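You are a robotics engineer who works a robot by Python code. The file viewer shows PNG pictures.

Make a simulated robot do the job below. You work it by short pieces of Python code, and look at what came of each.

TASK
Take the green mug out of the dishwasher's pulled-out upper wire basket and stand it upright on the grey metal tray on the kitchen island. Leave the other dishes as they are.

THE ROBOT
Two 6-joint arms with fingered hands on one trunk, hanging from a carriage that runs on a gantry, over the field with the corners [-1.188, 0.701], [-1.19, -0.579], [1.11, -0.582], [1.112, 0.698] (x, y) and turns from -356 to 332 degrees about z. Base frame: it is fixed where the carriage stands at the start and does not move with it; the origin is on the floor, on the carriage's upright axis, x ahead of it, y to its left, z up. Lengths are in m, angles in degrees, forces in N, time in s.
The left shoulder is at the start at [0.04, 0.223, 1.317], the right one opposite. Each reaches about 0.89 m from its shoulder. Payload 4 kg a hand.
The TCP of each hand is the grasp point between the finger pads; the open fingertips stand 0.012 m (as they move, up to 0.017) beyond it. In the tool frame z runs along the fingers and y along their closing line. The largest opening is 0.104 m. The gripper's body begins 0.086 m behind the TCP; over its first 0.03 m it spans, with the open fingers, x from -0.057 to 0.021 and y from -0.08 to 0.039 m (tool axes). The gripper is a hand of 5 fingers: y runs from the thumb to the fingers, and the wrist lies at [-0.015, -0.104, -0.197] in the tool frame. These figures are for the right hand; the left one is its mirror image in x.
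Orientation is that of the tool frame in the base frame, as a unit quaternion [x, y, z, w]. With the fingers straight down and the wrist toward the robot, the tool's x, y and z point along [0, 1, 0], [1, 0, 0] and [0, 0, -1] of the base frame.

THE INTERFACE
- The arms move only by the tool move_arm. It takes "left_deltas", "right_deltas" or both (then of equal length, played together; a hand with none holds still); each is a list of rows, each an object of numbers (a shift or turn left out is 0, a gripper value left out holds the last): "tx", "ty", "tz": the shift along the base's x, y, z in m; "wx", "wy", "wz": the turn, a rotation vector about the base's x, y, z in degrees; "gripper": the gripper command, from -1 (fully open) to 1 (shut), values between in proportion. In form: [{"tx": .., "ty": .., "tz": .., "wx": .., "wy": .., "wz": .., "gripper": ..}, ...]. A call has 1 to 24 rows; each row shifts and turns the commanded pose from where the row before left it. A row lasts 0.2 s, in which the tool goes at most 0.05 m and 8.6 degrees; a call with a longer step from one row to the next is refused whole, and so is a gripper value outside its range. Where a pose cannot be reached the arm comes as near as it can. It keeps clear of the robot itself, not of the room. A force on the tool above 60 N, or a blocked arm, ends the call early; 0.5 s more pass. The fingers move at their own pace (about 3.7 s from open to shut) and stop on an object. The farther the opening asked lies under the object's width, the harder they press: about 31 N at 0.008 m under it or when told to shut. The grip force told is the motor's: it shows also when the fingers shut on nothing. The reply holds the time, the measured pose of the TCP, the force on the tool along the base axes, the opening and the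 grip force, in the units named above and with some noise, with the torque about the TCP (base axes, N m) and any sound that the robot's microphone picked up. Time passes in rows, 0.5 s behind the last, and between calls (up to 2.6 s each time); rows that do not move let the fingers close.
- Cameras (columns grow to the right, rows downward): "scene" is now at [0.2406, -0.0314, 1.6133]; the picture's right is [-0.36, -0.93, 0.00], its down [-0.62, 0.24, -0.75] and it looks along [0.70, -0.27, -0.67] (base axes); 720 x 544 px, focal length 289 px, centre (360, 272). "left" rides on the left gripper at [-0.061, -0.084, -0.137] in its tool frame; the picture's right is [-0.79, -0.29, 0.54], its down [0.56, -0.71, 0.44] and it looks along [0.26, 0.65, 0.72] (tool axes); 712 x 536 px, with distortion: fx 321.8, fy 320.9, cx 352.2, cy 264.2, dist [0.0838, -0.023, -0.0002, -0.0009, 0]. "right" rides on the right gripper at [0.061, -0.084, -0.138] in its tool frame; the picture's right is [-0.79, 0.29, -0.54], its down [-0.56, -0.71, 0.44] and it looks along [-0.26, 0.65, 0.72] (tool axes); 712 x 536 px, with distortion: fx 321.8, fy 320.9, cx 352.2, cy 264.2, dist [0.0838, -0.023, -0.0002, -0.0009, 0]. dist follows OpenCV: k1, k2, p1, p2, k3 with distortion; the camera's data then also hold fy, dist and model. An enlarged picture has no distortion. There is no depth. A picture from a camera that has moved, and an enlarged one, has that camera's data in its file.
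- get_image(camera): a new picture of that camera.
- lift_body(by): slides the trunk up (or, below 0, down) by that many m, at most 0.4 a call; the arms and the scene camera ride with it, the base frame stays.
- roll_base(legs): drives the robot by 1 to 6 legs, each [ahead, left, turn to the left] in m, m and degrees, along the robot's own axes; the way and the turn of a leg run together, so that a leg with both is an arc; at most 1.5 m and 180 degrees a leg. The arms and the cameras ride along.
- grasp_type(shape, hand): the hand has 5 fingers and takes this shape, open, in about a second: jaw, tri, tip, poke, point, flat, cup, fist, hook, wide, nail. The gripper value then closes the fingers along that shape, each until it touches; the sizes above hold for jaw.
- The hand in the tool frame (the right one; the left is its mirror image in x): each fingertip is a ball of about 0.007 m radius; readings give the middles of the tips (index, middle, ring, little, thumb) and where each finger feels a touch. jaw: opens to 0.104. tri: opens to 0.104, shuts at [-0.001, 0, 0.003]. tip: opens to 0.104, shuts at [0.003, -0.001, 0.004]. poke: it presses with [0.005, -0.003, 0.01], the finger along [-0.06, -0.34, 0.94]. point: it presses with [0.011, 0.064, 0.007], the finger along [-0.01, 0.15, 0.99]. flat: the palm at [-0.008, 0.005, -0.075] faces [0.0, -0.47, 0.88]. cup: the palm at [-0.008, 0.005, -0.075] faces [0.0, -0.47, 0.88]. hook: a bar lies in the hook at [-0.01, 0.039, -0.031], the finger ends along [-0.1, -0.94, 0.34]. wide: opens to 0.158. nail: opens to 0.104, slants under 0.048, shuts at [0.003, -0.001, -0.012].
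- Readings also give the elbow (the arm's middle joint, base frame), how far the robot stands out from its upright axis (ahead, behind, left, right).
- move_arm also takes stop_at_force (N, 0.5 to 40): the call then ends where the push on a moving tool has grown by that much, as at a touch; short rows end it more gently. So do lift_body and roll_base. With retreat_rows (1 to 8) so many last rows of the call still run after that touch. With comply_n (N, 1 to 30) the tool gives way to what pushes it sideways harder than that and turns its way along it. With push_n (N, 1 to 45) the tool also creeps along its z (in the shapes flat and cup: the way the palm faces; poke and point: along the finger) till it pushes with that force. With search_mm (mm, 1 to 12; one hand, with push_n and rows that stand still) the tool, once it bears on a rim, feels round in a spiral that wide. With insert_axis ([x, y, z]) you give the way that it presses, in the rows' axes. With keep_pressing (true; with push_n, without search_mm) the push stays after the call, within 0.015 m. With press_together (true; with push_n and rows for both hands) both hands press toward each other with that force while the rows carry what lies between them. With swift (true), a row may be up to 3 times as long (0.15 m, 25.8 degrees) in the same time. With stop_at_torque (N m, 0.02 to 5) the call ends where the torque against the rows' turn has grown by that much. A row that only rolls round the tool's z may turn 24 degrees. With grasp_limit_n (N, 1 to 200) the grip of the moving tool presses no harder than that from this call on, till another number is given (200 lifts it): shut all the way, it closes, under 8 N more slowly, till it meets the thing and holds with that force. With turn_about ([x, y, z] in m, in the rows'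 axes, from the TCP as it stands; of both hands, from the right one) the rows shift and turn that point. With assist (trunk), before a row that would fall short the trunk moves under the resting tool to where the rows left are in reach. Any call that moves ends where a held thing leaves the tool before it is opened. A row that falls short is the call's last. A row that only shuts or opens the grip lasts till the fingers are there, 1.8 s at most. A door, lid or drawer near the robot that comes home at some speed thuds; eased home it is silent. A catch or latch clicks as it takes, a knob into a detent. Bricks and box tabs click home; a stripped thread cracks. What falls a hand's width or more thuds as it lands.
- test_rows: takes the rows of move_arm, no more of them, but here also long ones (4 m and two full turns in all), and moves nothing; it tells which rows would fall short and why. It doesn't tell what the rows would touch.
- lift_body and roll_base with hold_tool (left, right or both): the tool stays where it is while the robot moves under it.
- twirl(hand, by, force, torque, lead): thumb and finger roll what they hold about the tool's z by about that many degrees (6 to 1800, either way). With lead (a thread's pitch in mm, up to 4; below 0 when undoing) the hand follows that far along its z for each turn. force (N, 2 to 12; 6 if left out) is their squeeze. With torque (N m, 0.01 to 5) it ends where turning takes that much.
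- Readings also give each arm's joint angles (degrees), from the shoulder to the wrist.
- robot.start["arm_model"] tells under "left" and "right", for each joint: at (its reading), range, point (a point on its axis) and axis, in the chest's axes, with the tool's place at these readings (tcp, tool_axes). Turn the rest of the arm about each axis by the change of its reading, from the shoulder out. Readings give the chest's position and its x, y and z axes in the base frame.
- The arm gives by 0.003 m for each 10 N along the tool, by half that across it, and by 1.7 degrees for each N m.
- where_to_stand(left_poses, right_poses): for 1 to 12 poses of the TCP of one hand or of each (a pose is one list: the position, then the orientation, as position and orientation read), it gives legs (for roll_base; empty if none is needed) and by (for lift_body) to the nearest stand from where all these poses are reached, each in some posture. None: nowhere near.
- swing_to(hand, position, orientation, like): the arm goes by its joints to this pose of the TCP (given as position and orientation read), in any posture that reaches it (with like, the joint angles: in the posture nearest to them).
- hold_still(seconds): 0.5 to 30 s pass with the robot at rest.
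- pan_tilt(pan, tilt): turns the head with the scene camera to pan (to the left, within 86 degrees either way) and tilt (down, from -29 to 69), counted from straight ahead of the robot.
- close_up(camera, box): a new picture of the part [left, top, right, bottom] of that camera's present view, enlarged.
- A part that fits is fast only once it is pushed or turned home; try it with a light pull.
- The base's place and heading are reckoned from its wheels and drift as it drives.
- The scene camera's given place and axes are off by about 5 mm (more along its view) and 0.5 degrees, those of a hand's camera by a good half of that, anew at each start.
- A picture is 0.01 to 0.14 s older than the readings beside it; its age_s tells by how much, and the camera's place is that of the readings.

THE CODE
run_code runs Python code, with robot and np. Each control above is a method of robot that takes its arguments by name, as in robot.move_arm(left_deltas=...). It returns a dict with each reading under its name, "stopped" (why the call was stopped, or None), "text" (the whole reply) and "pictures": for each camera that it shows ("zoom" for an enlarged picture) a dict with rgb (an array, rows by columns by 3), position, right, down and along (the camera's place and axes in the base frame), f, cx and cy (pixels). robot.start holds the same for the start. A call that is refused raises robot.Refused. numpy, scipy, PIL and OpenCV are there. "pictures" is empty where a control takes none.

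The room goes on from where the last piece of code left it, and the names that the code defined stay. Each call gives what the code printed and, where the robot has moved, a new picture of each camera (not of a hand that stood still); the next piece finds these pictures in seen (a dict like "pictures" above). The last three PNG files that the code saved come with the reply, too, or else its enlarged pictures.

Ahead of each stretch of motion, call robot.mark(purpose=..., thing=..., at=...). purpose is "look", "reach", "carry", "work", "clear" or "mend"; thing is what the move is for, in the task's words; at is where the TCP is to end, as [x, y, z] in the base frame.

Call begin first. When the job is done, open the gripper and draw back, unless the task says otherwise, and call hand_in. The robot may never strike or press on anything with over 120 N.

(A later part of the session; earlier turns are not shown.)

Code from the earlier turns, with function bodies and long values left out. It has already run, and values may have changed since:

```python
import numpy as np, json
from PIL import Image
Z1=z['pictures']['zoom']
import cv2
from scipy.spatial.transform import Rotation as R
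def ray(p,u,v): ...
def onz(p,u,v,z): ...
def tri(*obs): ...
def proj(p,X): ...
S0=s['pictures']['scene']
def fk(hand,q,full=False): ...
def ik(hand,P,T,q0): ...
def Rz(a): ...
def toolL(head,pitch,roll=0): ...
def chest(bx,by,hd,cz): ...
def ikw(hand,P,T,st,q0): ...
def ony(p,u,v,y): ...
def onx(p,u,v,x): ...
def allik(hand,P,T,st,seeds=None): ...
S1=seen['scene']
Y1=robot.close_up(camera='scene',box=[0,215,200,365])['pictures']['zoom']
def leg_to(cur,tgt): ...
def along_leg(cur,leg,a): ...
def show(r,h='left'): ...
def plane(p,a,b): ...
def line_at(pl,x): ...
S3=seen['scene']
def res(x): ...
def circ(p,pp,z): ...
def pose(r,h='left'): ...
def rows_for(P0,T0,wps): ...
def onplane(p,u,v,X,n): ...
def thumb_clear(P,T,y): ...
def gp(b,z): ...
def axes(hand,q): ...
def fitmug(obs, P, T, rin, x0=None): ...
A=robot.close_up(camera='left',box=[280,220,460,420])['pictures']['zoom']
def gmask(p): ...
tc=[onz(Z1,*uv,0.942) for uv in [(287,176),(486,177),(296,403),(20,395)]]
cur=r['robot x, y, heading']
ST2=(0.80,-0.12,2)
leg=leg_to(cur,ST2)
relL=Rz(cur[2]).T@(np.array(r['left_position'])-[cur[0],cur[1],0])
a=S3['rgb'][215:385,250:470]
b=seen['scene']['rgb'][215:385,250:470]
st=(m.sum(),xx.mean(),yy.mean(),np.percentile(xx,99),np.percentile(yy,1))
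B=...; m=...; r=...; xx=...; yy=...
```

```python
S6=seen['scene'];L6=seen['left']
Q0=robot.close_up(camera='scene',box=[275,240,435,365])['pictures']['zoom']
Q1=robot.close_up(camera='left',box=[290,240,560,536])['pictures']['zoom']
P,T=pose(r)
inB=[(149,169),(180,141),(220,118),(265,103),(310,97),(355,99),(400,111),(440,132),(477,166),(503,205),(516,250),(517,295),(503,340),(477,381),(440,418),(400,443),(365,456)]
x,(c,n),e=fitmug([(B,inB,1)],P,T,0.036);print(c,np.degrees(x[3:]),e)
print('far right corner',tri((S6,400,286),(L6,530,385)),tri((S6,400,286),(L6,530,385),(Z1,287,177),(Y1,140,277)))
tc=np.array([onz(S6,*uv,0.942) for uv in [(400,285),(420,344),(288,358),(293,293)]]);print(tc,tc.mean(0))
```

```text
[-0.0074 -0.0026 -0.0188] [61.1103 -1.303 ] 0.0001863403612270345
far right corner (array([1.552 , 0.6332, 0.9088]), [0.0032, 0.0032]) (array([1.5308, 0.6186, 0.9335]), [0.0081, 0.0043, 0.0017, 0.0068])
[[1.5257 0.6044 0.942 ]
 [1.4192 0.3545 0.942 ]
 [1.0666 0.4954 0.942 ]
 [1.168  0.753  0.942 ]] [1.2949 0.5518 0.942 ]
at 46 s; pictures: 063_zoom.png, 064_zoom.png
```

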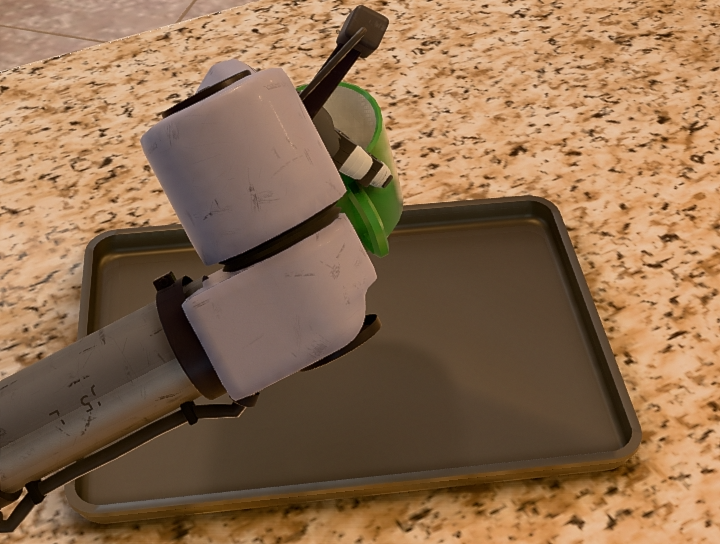

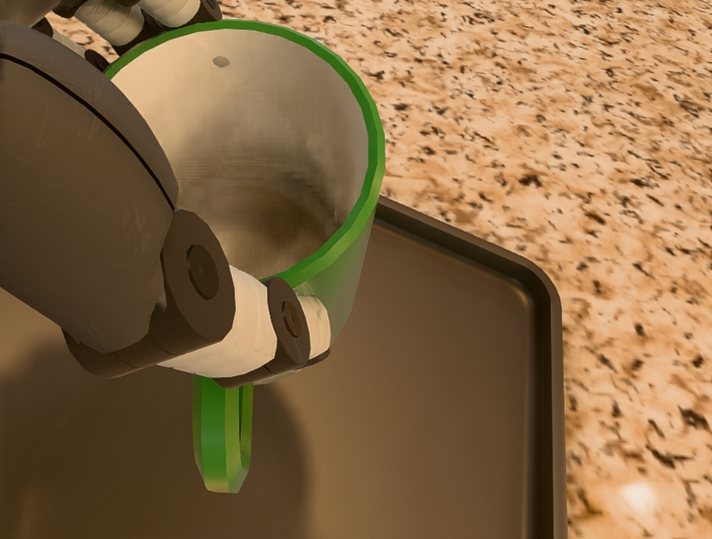

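```python
n1,_=plane(B,(526,372),(493,528));n2,_=plane(Q0,(384,120),(402,200))
ax=np.cross(n1,n2);ax/=np.linalg.norm(ax);ax*=np.sign(ax[2]);at=T.T@ax
print(at,np.degrees(np.arctan2(-at[2],-at[0])),np.degrees(np.arcsin(at[1])),np.degrees(np.arccos(abs(n1@n2))))
print('residual angles',np.degrees(np.arcsin(n1@(T@n))),np.degrees(np.arcsin(n2@(T@n))))
N=T@n;Cw=P+T@c
def draw(p,name):
    im=p['rgb'].copy();u=np.cross(N,[1,0,0]);u/=np.linalg.norm(u);v=np.cross(N,u)
    for h in [0,0.04,0.08]:
        X=np.array([Cw-h*N+0.0393*(np.cos(t)*u+np.sin(t)*v) for t in np.linspace(0,2*np.pi,60)])
        for a_,b_ in proj(p,X): cv2.circle(im,(int(a_),int(b_)),1,(255,0,255),-1)
    Image.fromarray(im).save(name)
draw(Q0,'q0.png');draw(Q1,'q1.png')
```

```text
[ 0.2269 -0.7006 -0.6765] 108.5389406778884 -44.47315837902136 2.8332240912968505
residual angles -0.9394037585071761 1.5165391714101395
at 46 s; pictures: q0.png, q1.png
```

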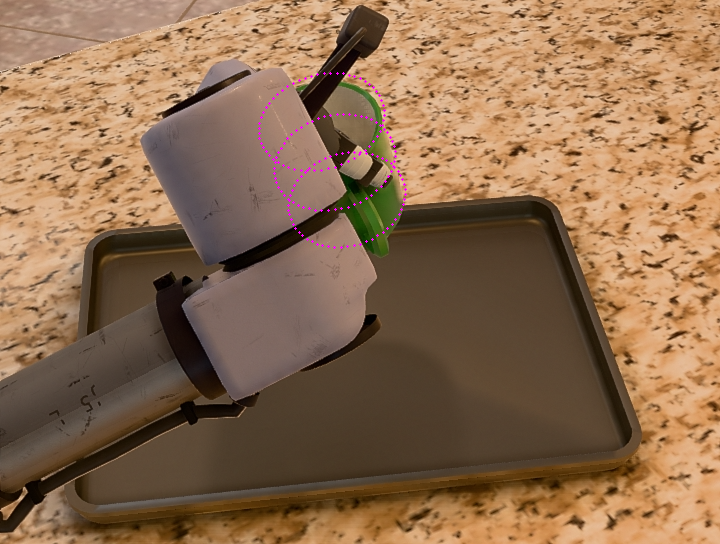

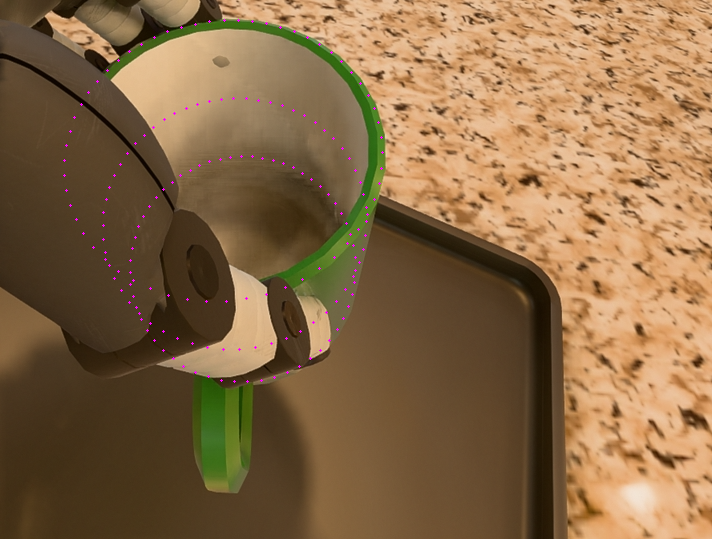

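```python
pt_,rl_=np.radians([60.5,-2.0])
nt=np.array([-np.cos(pt_)*np.cos(rl_),np.sin(rl_),-np.sin(pt_)*np.cos(rl_)])
N=T@nt;axv=np.cross(N,[0,0,1]);TU=R.from_rotvec(axv/np.linalg.norm(axv)*np.arcsin(np.linalg.norm(axv))).as_matrix()@T
print(TU@nt)
A1=np.array([1.295,0.552,1.03])
rows=rows_for(P,T,[(A1,TU,7)])
down=[{'tz':-0.003} for i in range(22)]
t=robot.test_rows(left_deltas=rows+[{'tz':-0.066}]);print(t['text'])
if 'every row is in reach' in t['text']:
    robot.mark(purpose='carry',thing='green mug',at=[1.295,0.552,0.995])
    r=robot.move_arm(left_deltas=rows);show(r)
    if r['stopped'] is None and r['left_force'][2]<-1.5:
        r=robot.move_arm(left_deltas=down,stop_at_force=3);show(r)
    Q2=robot.close_up(camera='scene',box=[290,260,430,366])['pictures']['zoom']
    B2=robot.close_up(camera='left',box=[280,220,460,420])['pictures']['zoom']
```

```text
[ 0. -0.  1.]
every row is in reach
left fingertips at the last pose, as now bent (base frame): [[1.292, 0.594, 0.963], [1.276, 0.591, 0.954], [1.26, 0.579, 0.948], [1.236, 0.573, 0.947], [1.31, 0.512, 0.963]]
stopped None
t 48.6
left_position [1.2946, 0.5529, 1.031]
left_orientation [-0.15, 0.955, 0.02, 0.255]
left_force [-0.2, -1.0, -2.9]
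left_ft_torque [0.0, -0.02, 0.02]
left_gripper_width 0.0719
left_grip_force 21.8
left_joint angles [21.8, 40.6, 0.0, 85.8, -0.5, -88.4, 106.0]
left_elbow [0.9382, 0.3326, 1.0853]
robot x, y, heading [0.796, -0.1213, 2.8]
chest position [0.7949, -0.1236, 1.3165]
EXTRA left_touch [[-0.008, 0.0377, 0.0035], [0.0094, 0.0399, 0.0049], [0.0286, 0.0332, 0.0008], None, [-0.0013, -0.0383, 0.0038]]
EXTRA left joints allow a turn about the tool's z of [90.0, -100.0]
stopped stopped in row 12 (left hand): the force on the tool changed by as much as was asked; the commanded pose now lies on the row's line, as far along as the tool got
t 51.5
left_position [1.2959, 0.5521, 1.0009]
left_orientation [-0.15, 0.955, 0.021, 0.256]
left_force [-0.1, -0.1, -1.4]
left_ft_torque [0.01, 0.03, 0.03]
left_gripper_width 0.0728
left_grip_force 21.8
left_joint angles [20.3, 38.8, 0.0, 83.1, -2.2, -84.6, 107.2]
left_elbow [0.9357, 0.3215, 1.073]
robot x, y, heading [0.796, -0.1213, 2.8]
chest position [0.795, -0.1235, 1.3165]
EXTRA left_touch [[-0.0081, 0.0374, 0.003], [0.0087, 0.04, 0.0051], [0.0274, 0.0336, 0.0013], None, [-0.0003, -0.0383, 0.0031]]
EXTRA left joints allow a turn about the tool's z of [90.0, -100.0]
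EXTRA stopped in row 12 (left hand) the force on the tool changed by as much as was asked; the commanded pose now lies on the row's line, as far along as the tool got
at 51 s; pictures: scene, left, 068_zoom.png, 069_zoom.png
```

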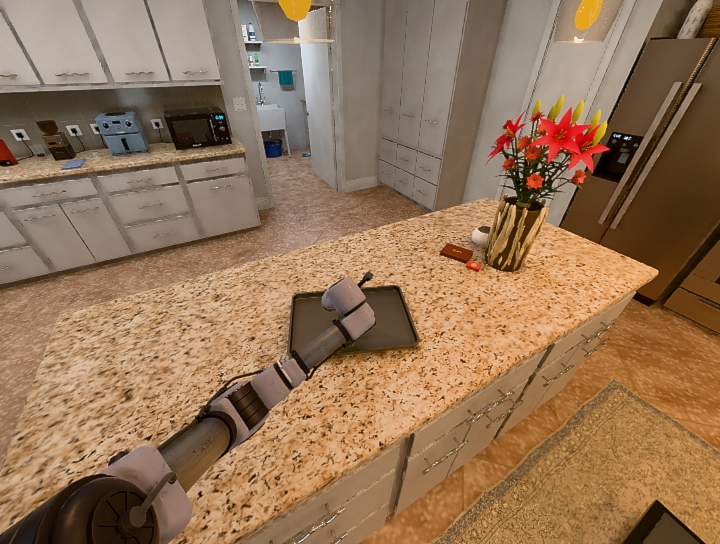

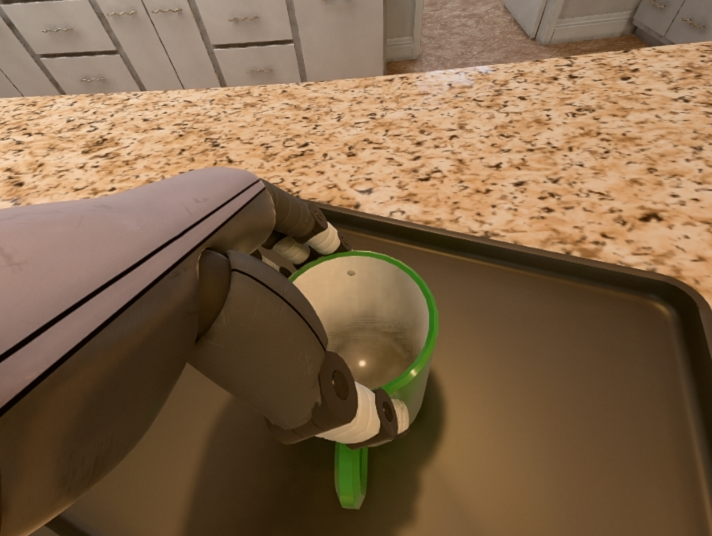

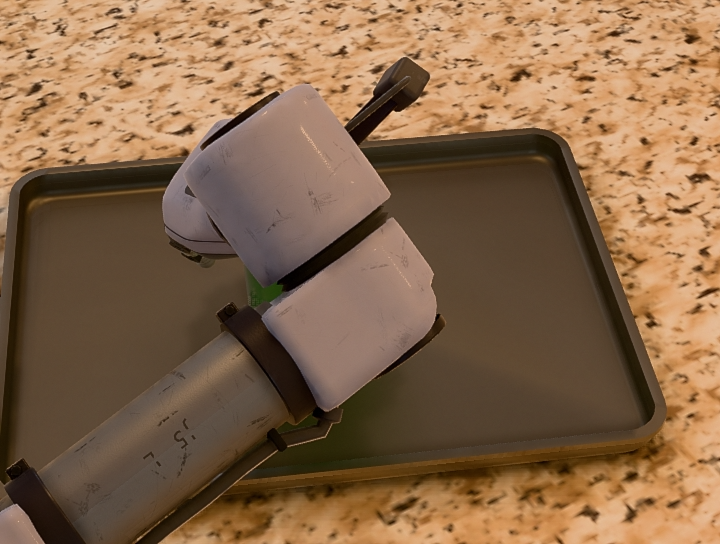

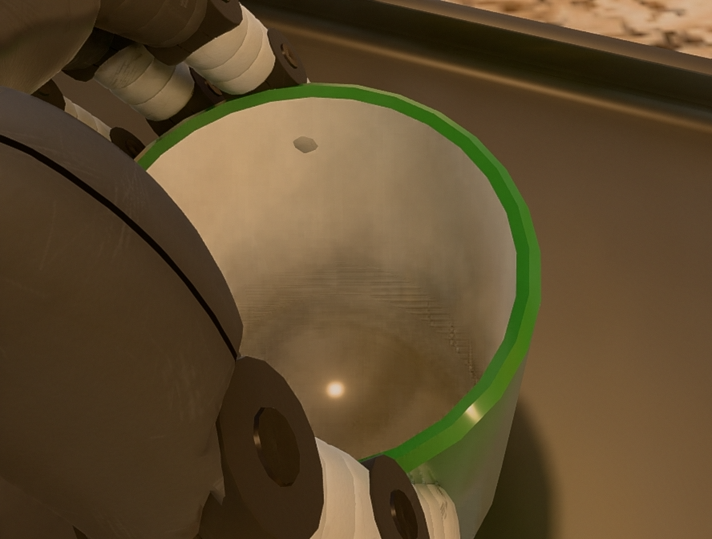

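```python
robot.mark(purpose='clear',thing='green mug',at=[1.296,0.552,1.0])
r=robot.move_arm(left_deltas=[{'tz':-0.0007},{'gripper':-1}]);show(r)
B3=robot.close_up(camera='left',box=[280,220,460,420])['pictures']['zoom']
```

```text
stopped None
t 54.3
left_position [1.2957, 0.5503, 1.0001]
left_orientation [-0.151, 0.955, 0.02, 0.256]
left_force [0.4, 0.2, -0.7]
left_ft_torque [0.01, -0.03, -0.01]
left_gripper_width 0.0998
left_grip_force 0.1
left_joint angles [20.0, 38.8, 0.0, 83.3, -2.2, -84.6, 107.5]
left_elbow [0.9332, 0.3197, 1.0733]
robot x, y, heading [0.796, -0.1213, 2.8]
chest position [0.795, -0.1234, 1.3165]
EXTRA left joints allow a turn about the tool's z of [90.0, -100.0]
at 54 s; pictures: scene, left, 072_zoom.png
```

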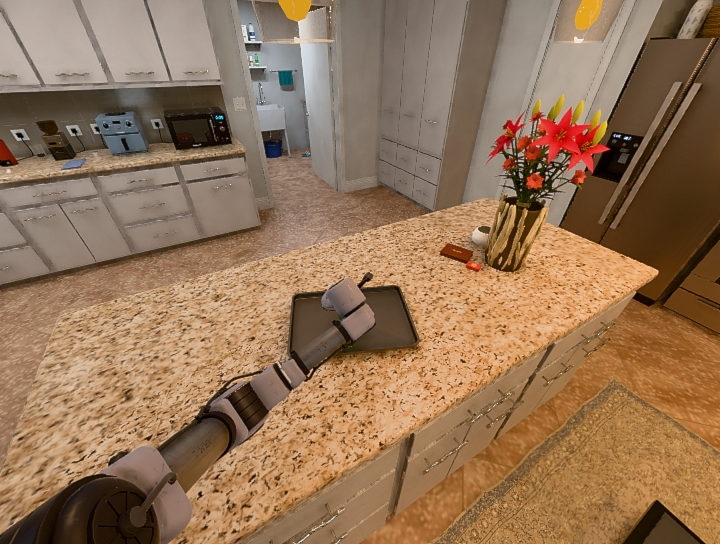

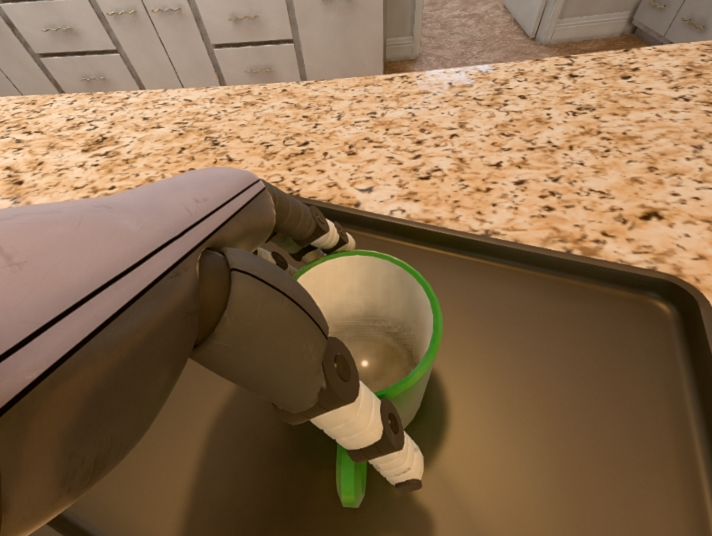

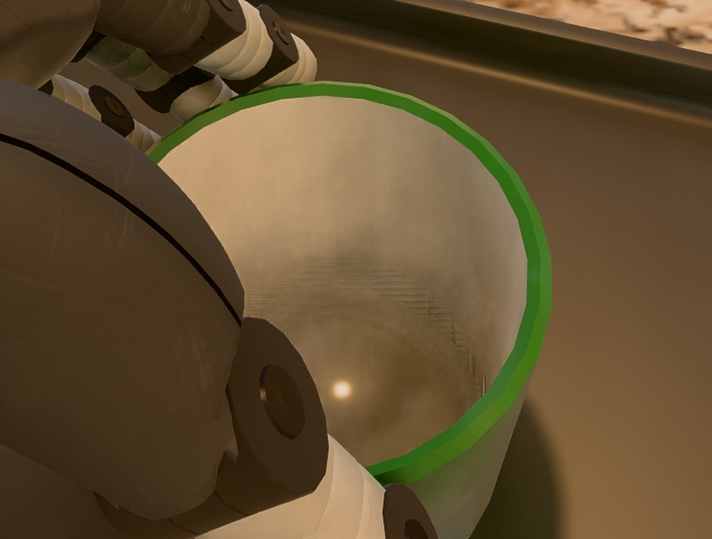

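```python
P,T=pose(r)
for E in [[1.13,0.44,1.12],[1.16,0.44,1.12],[1.19,0.45,1.13],[1.22,0.47,1.14]]:
    rows=rows_for(P,T,[(P+[-0.012,-0.004,0.05],T,3),(E,T,6)])
    t=robot.test_rows(left_deltas=rows)
    q,e,pts=ikw('left',np.array(E),T,(0.795,-0.1234,2.8,1.3165),r['left_joint angles']);print(E,t['text'][:60],q.round(0),e,pts[3])
    if 'every row is in reach' in t['text'] and q[1]<68 and e<1e-3:
        robot.mark(purpose='clear',thing='green mug',at=E)
        r=robot.move_arm(left_deltas=rows);show(r);break
Q3=robot.close_up(camera='scene',box=[280,255,440,376])['pictures']['zoom']
Q4=robot.close_up(camera='left',box=[380,280,712,536])['pictures']['zoom']
```

```text
[1.13, 0.44, 1.12] left hand would fall short: row 6, 7, 8, 9 (row 6: the arm c [ -10.   73.    0.  137.   28. -115.  149.] 0.04421864971888527 [0.8213 0.4314 1.2147]
[1.16, 0.44, 1.12] left hand would fall short: row 7, 8, 9 (row 7: the arm can' [  -4.   69.    0.  133.   26. -115.  142.] 0.023259954212131877 [0.8292 0.4228 1.1903]
[1.19, 0.45, 1.13] left hand would fall short: row 8, 9 (row 8: the arm can't t [  -1.   71.    0.  129.   29. -111.  140.] 0.007281830314173397 [0.8356 0.428  1.205 ]
[1.22, 0.47, 1.14] every row is in reach
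left fingertips at the last pose, as n [  12.   57.    0.  120.   17. -114.  121.] 2.529906746440327e-09 [0.8785 0.3922 1.1383]
stopped None
t 56.6
left_position [1.2194, 0.471, 1.1395]
left_orientation [-0.151, 0.955, 0.021, 0.256]
left_force [0.4, 0.0, -0.7]
left_ft_torque [0.0, 0.0, 0.03]
left_gripper_width 0.0998
left_grip_force 0.1
left_joint angles [10.9, 58.0, 0.0, 120.7, 18.2, -113.7, 122.4]
left_elbow [0.8733, 0.3903, 1.1401]
robot x, y, heading [0.796, -0.1213, 2.8]
chest position [0.7951, -0.1235, 1.3165]
EXTRA left joints allow a turn about the tool's z of [0.0, 0.0]
at 57 s; pictures: scene, left, 079_zoom.png, 080_zoom.png
```

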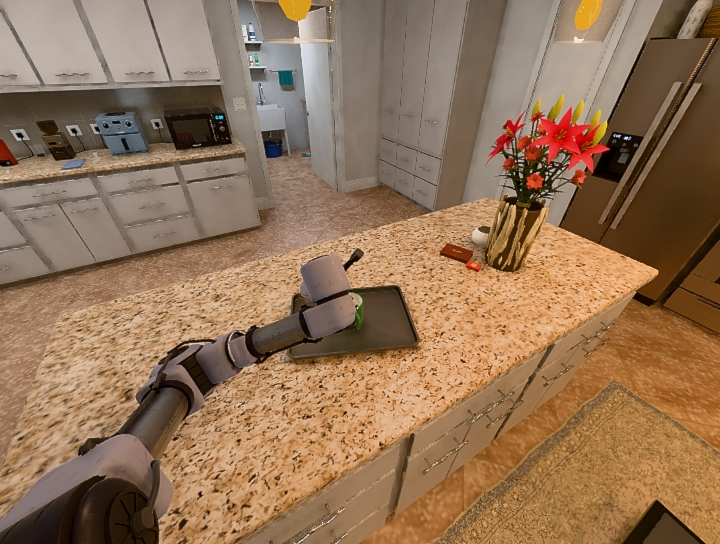

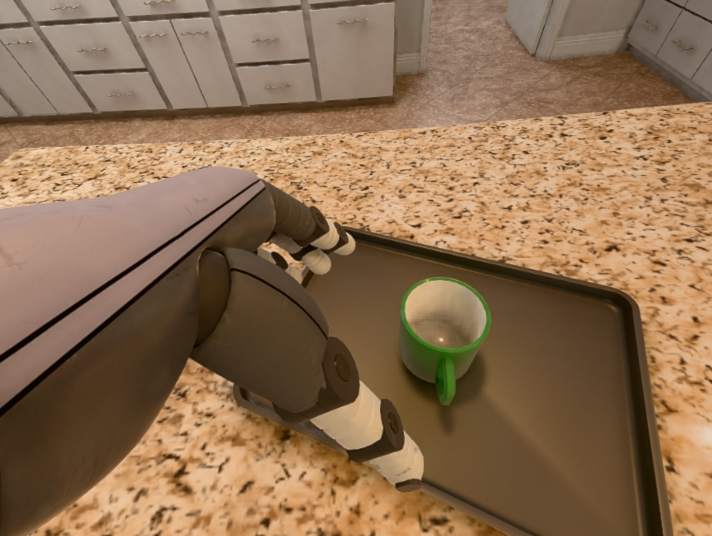

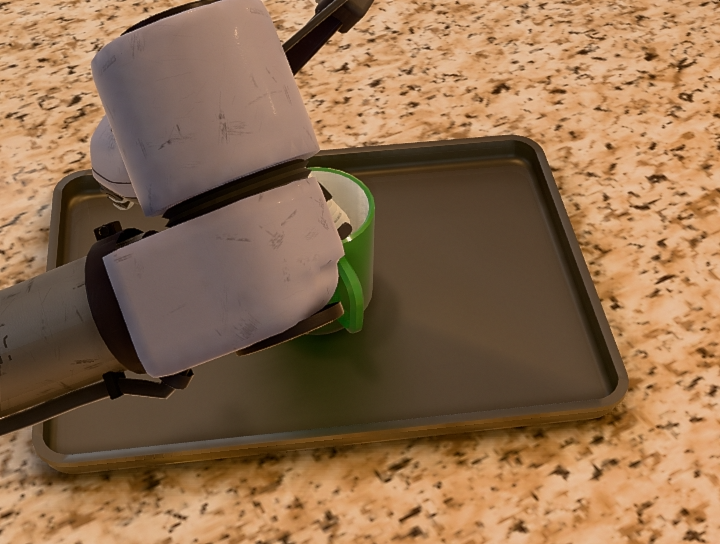

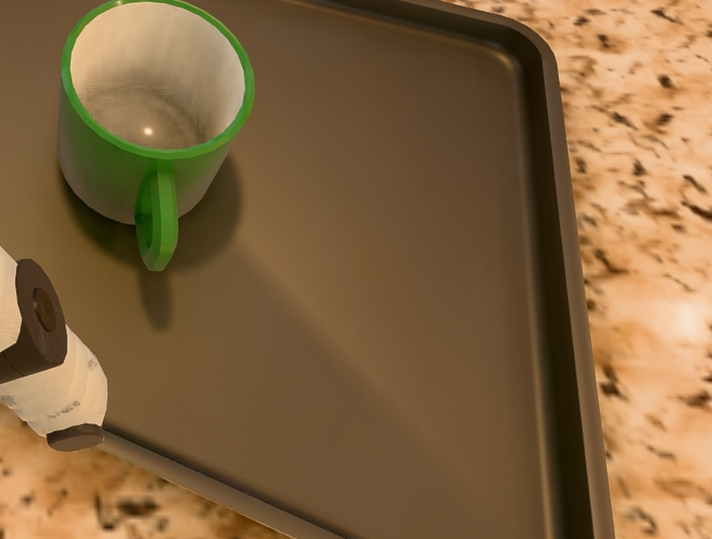

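Request:
hand_in()

```text
Handed in.
```

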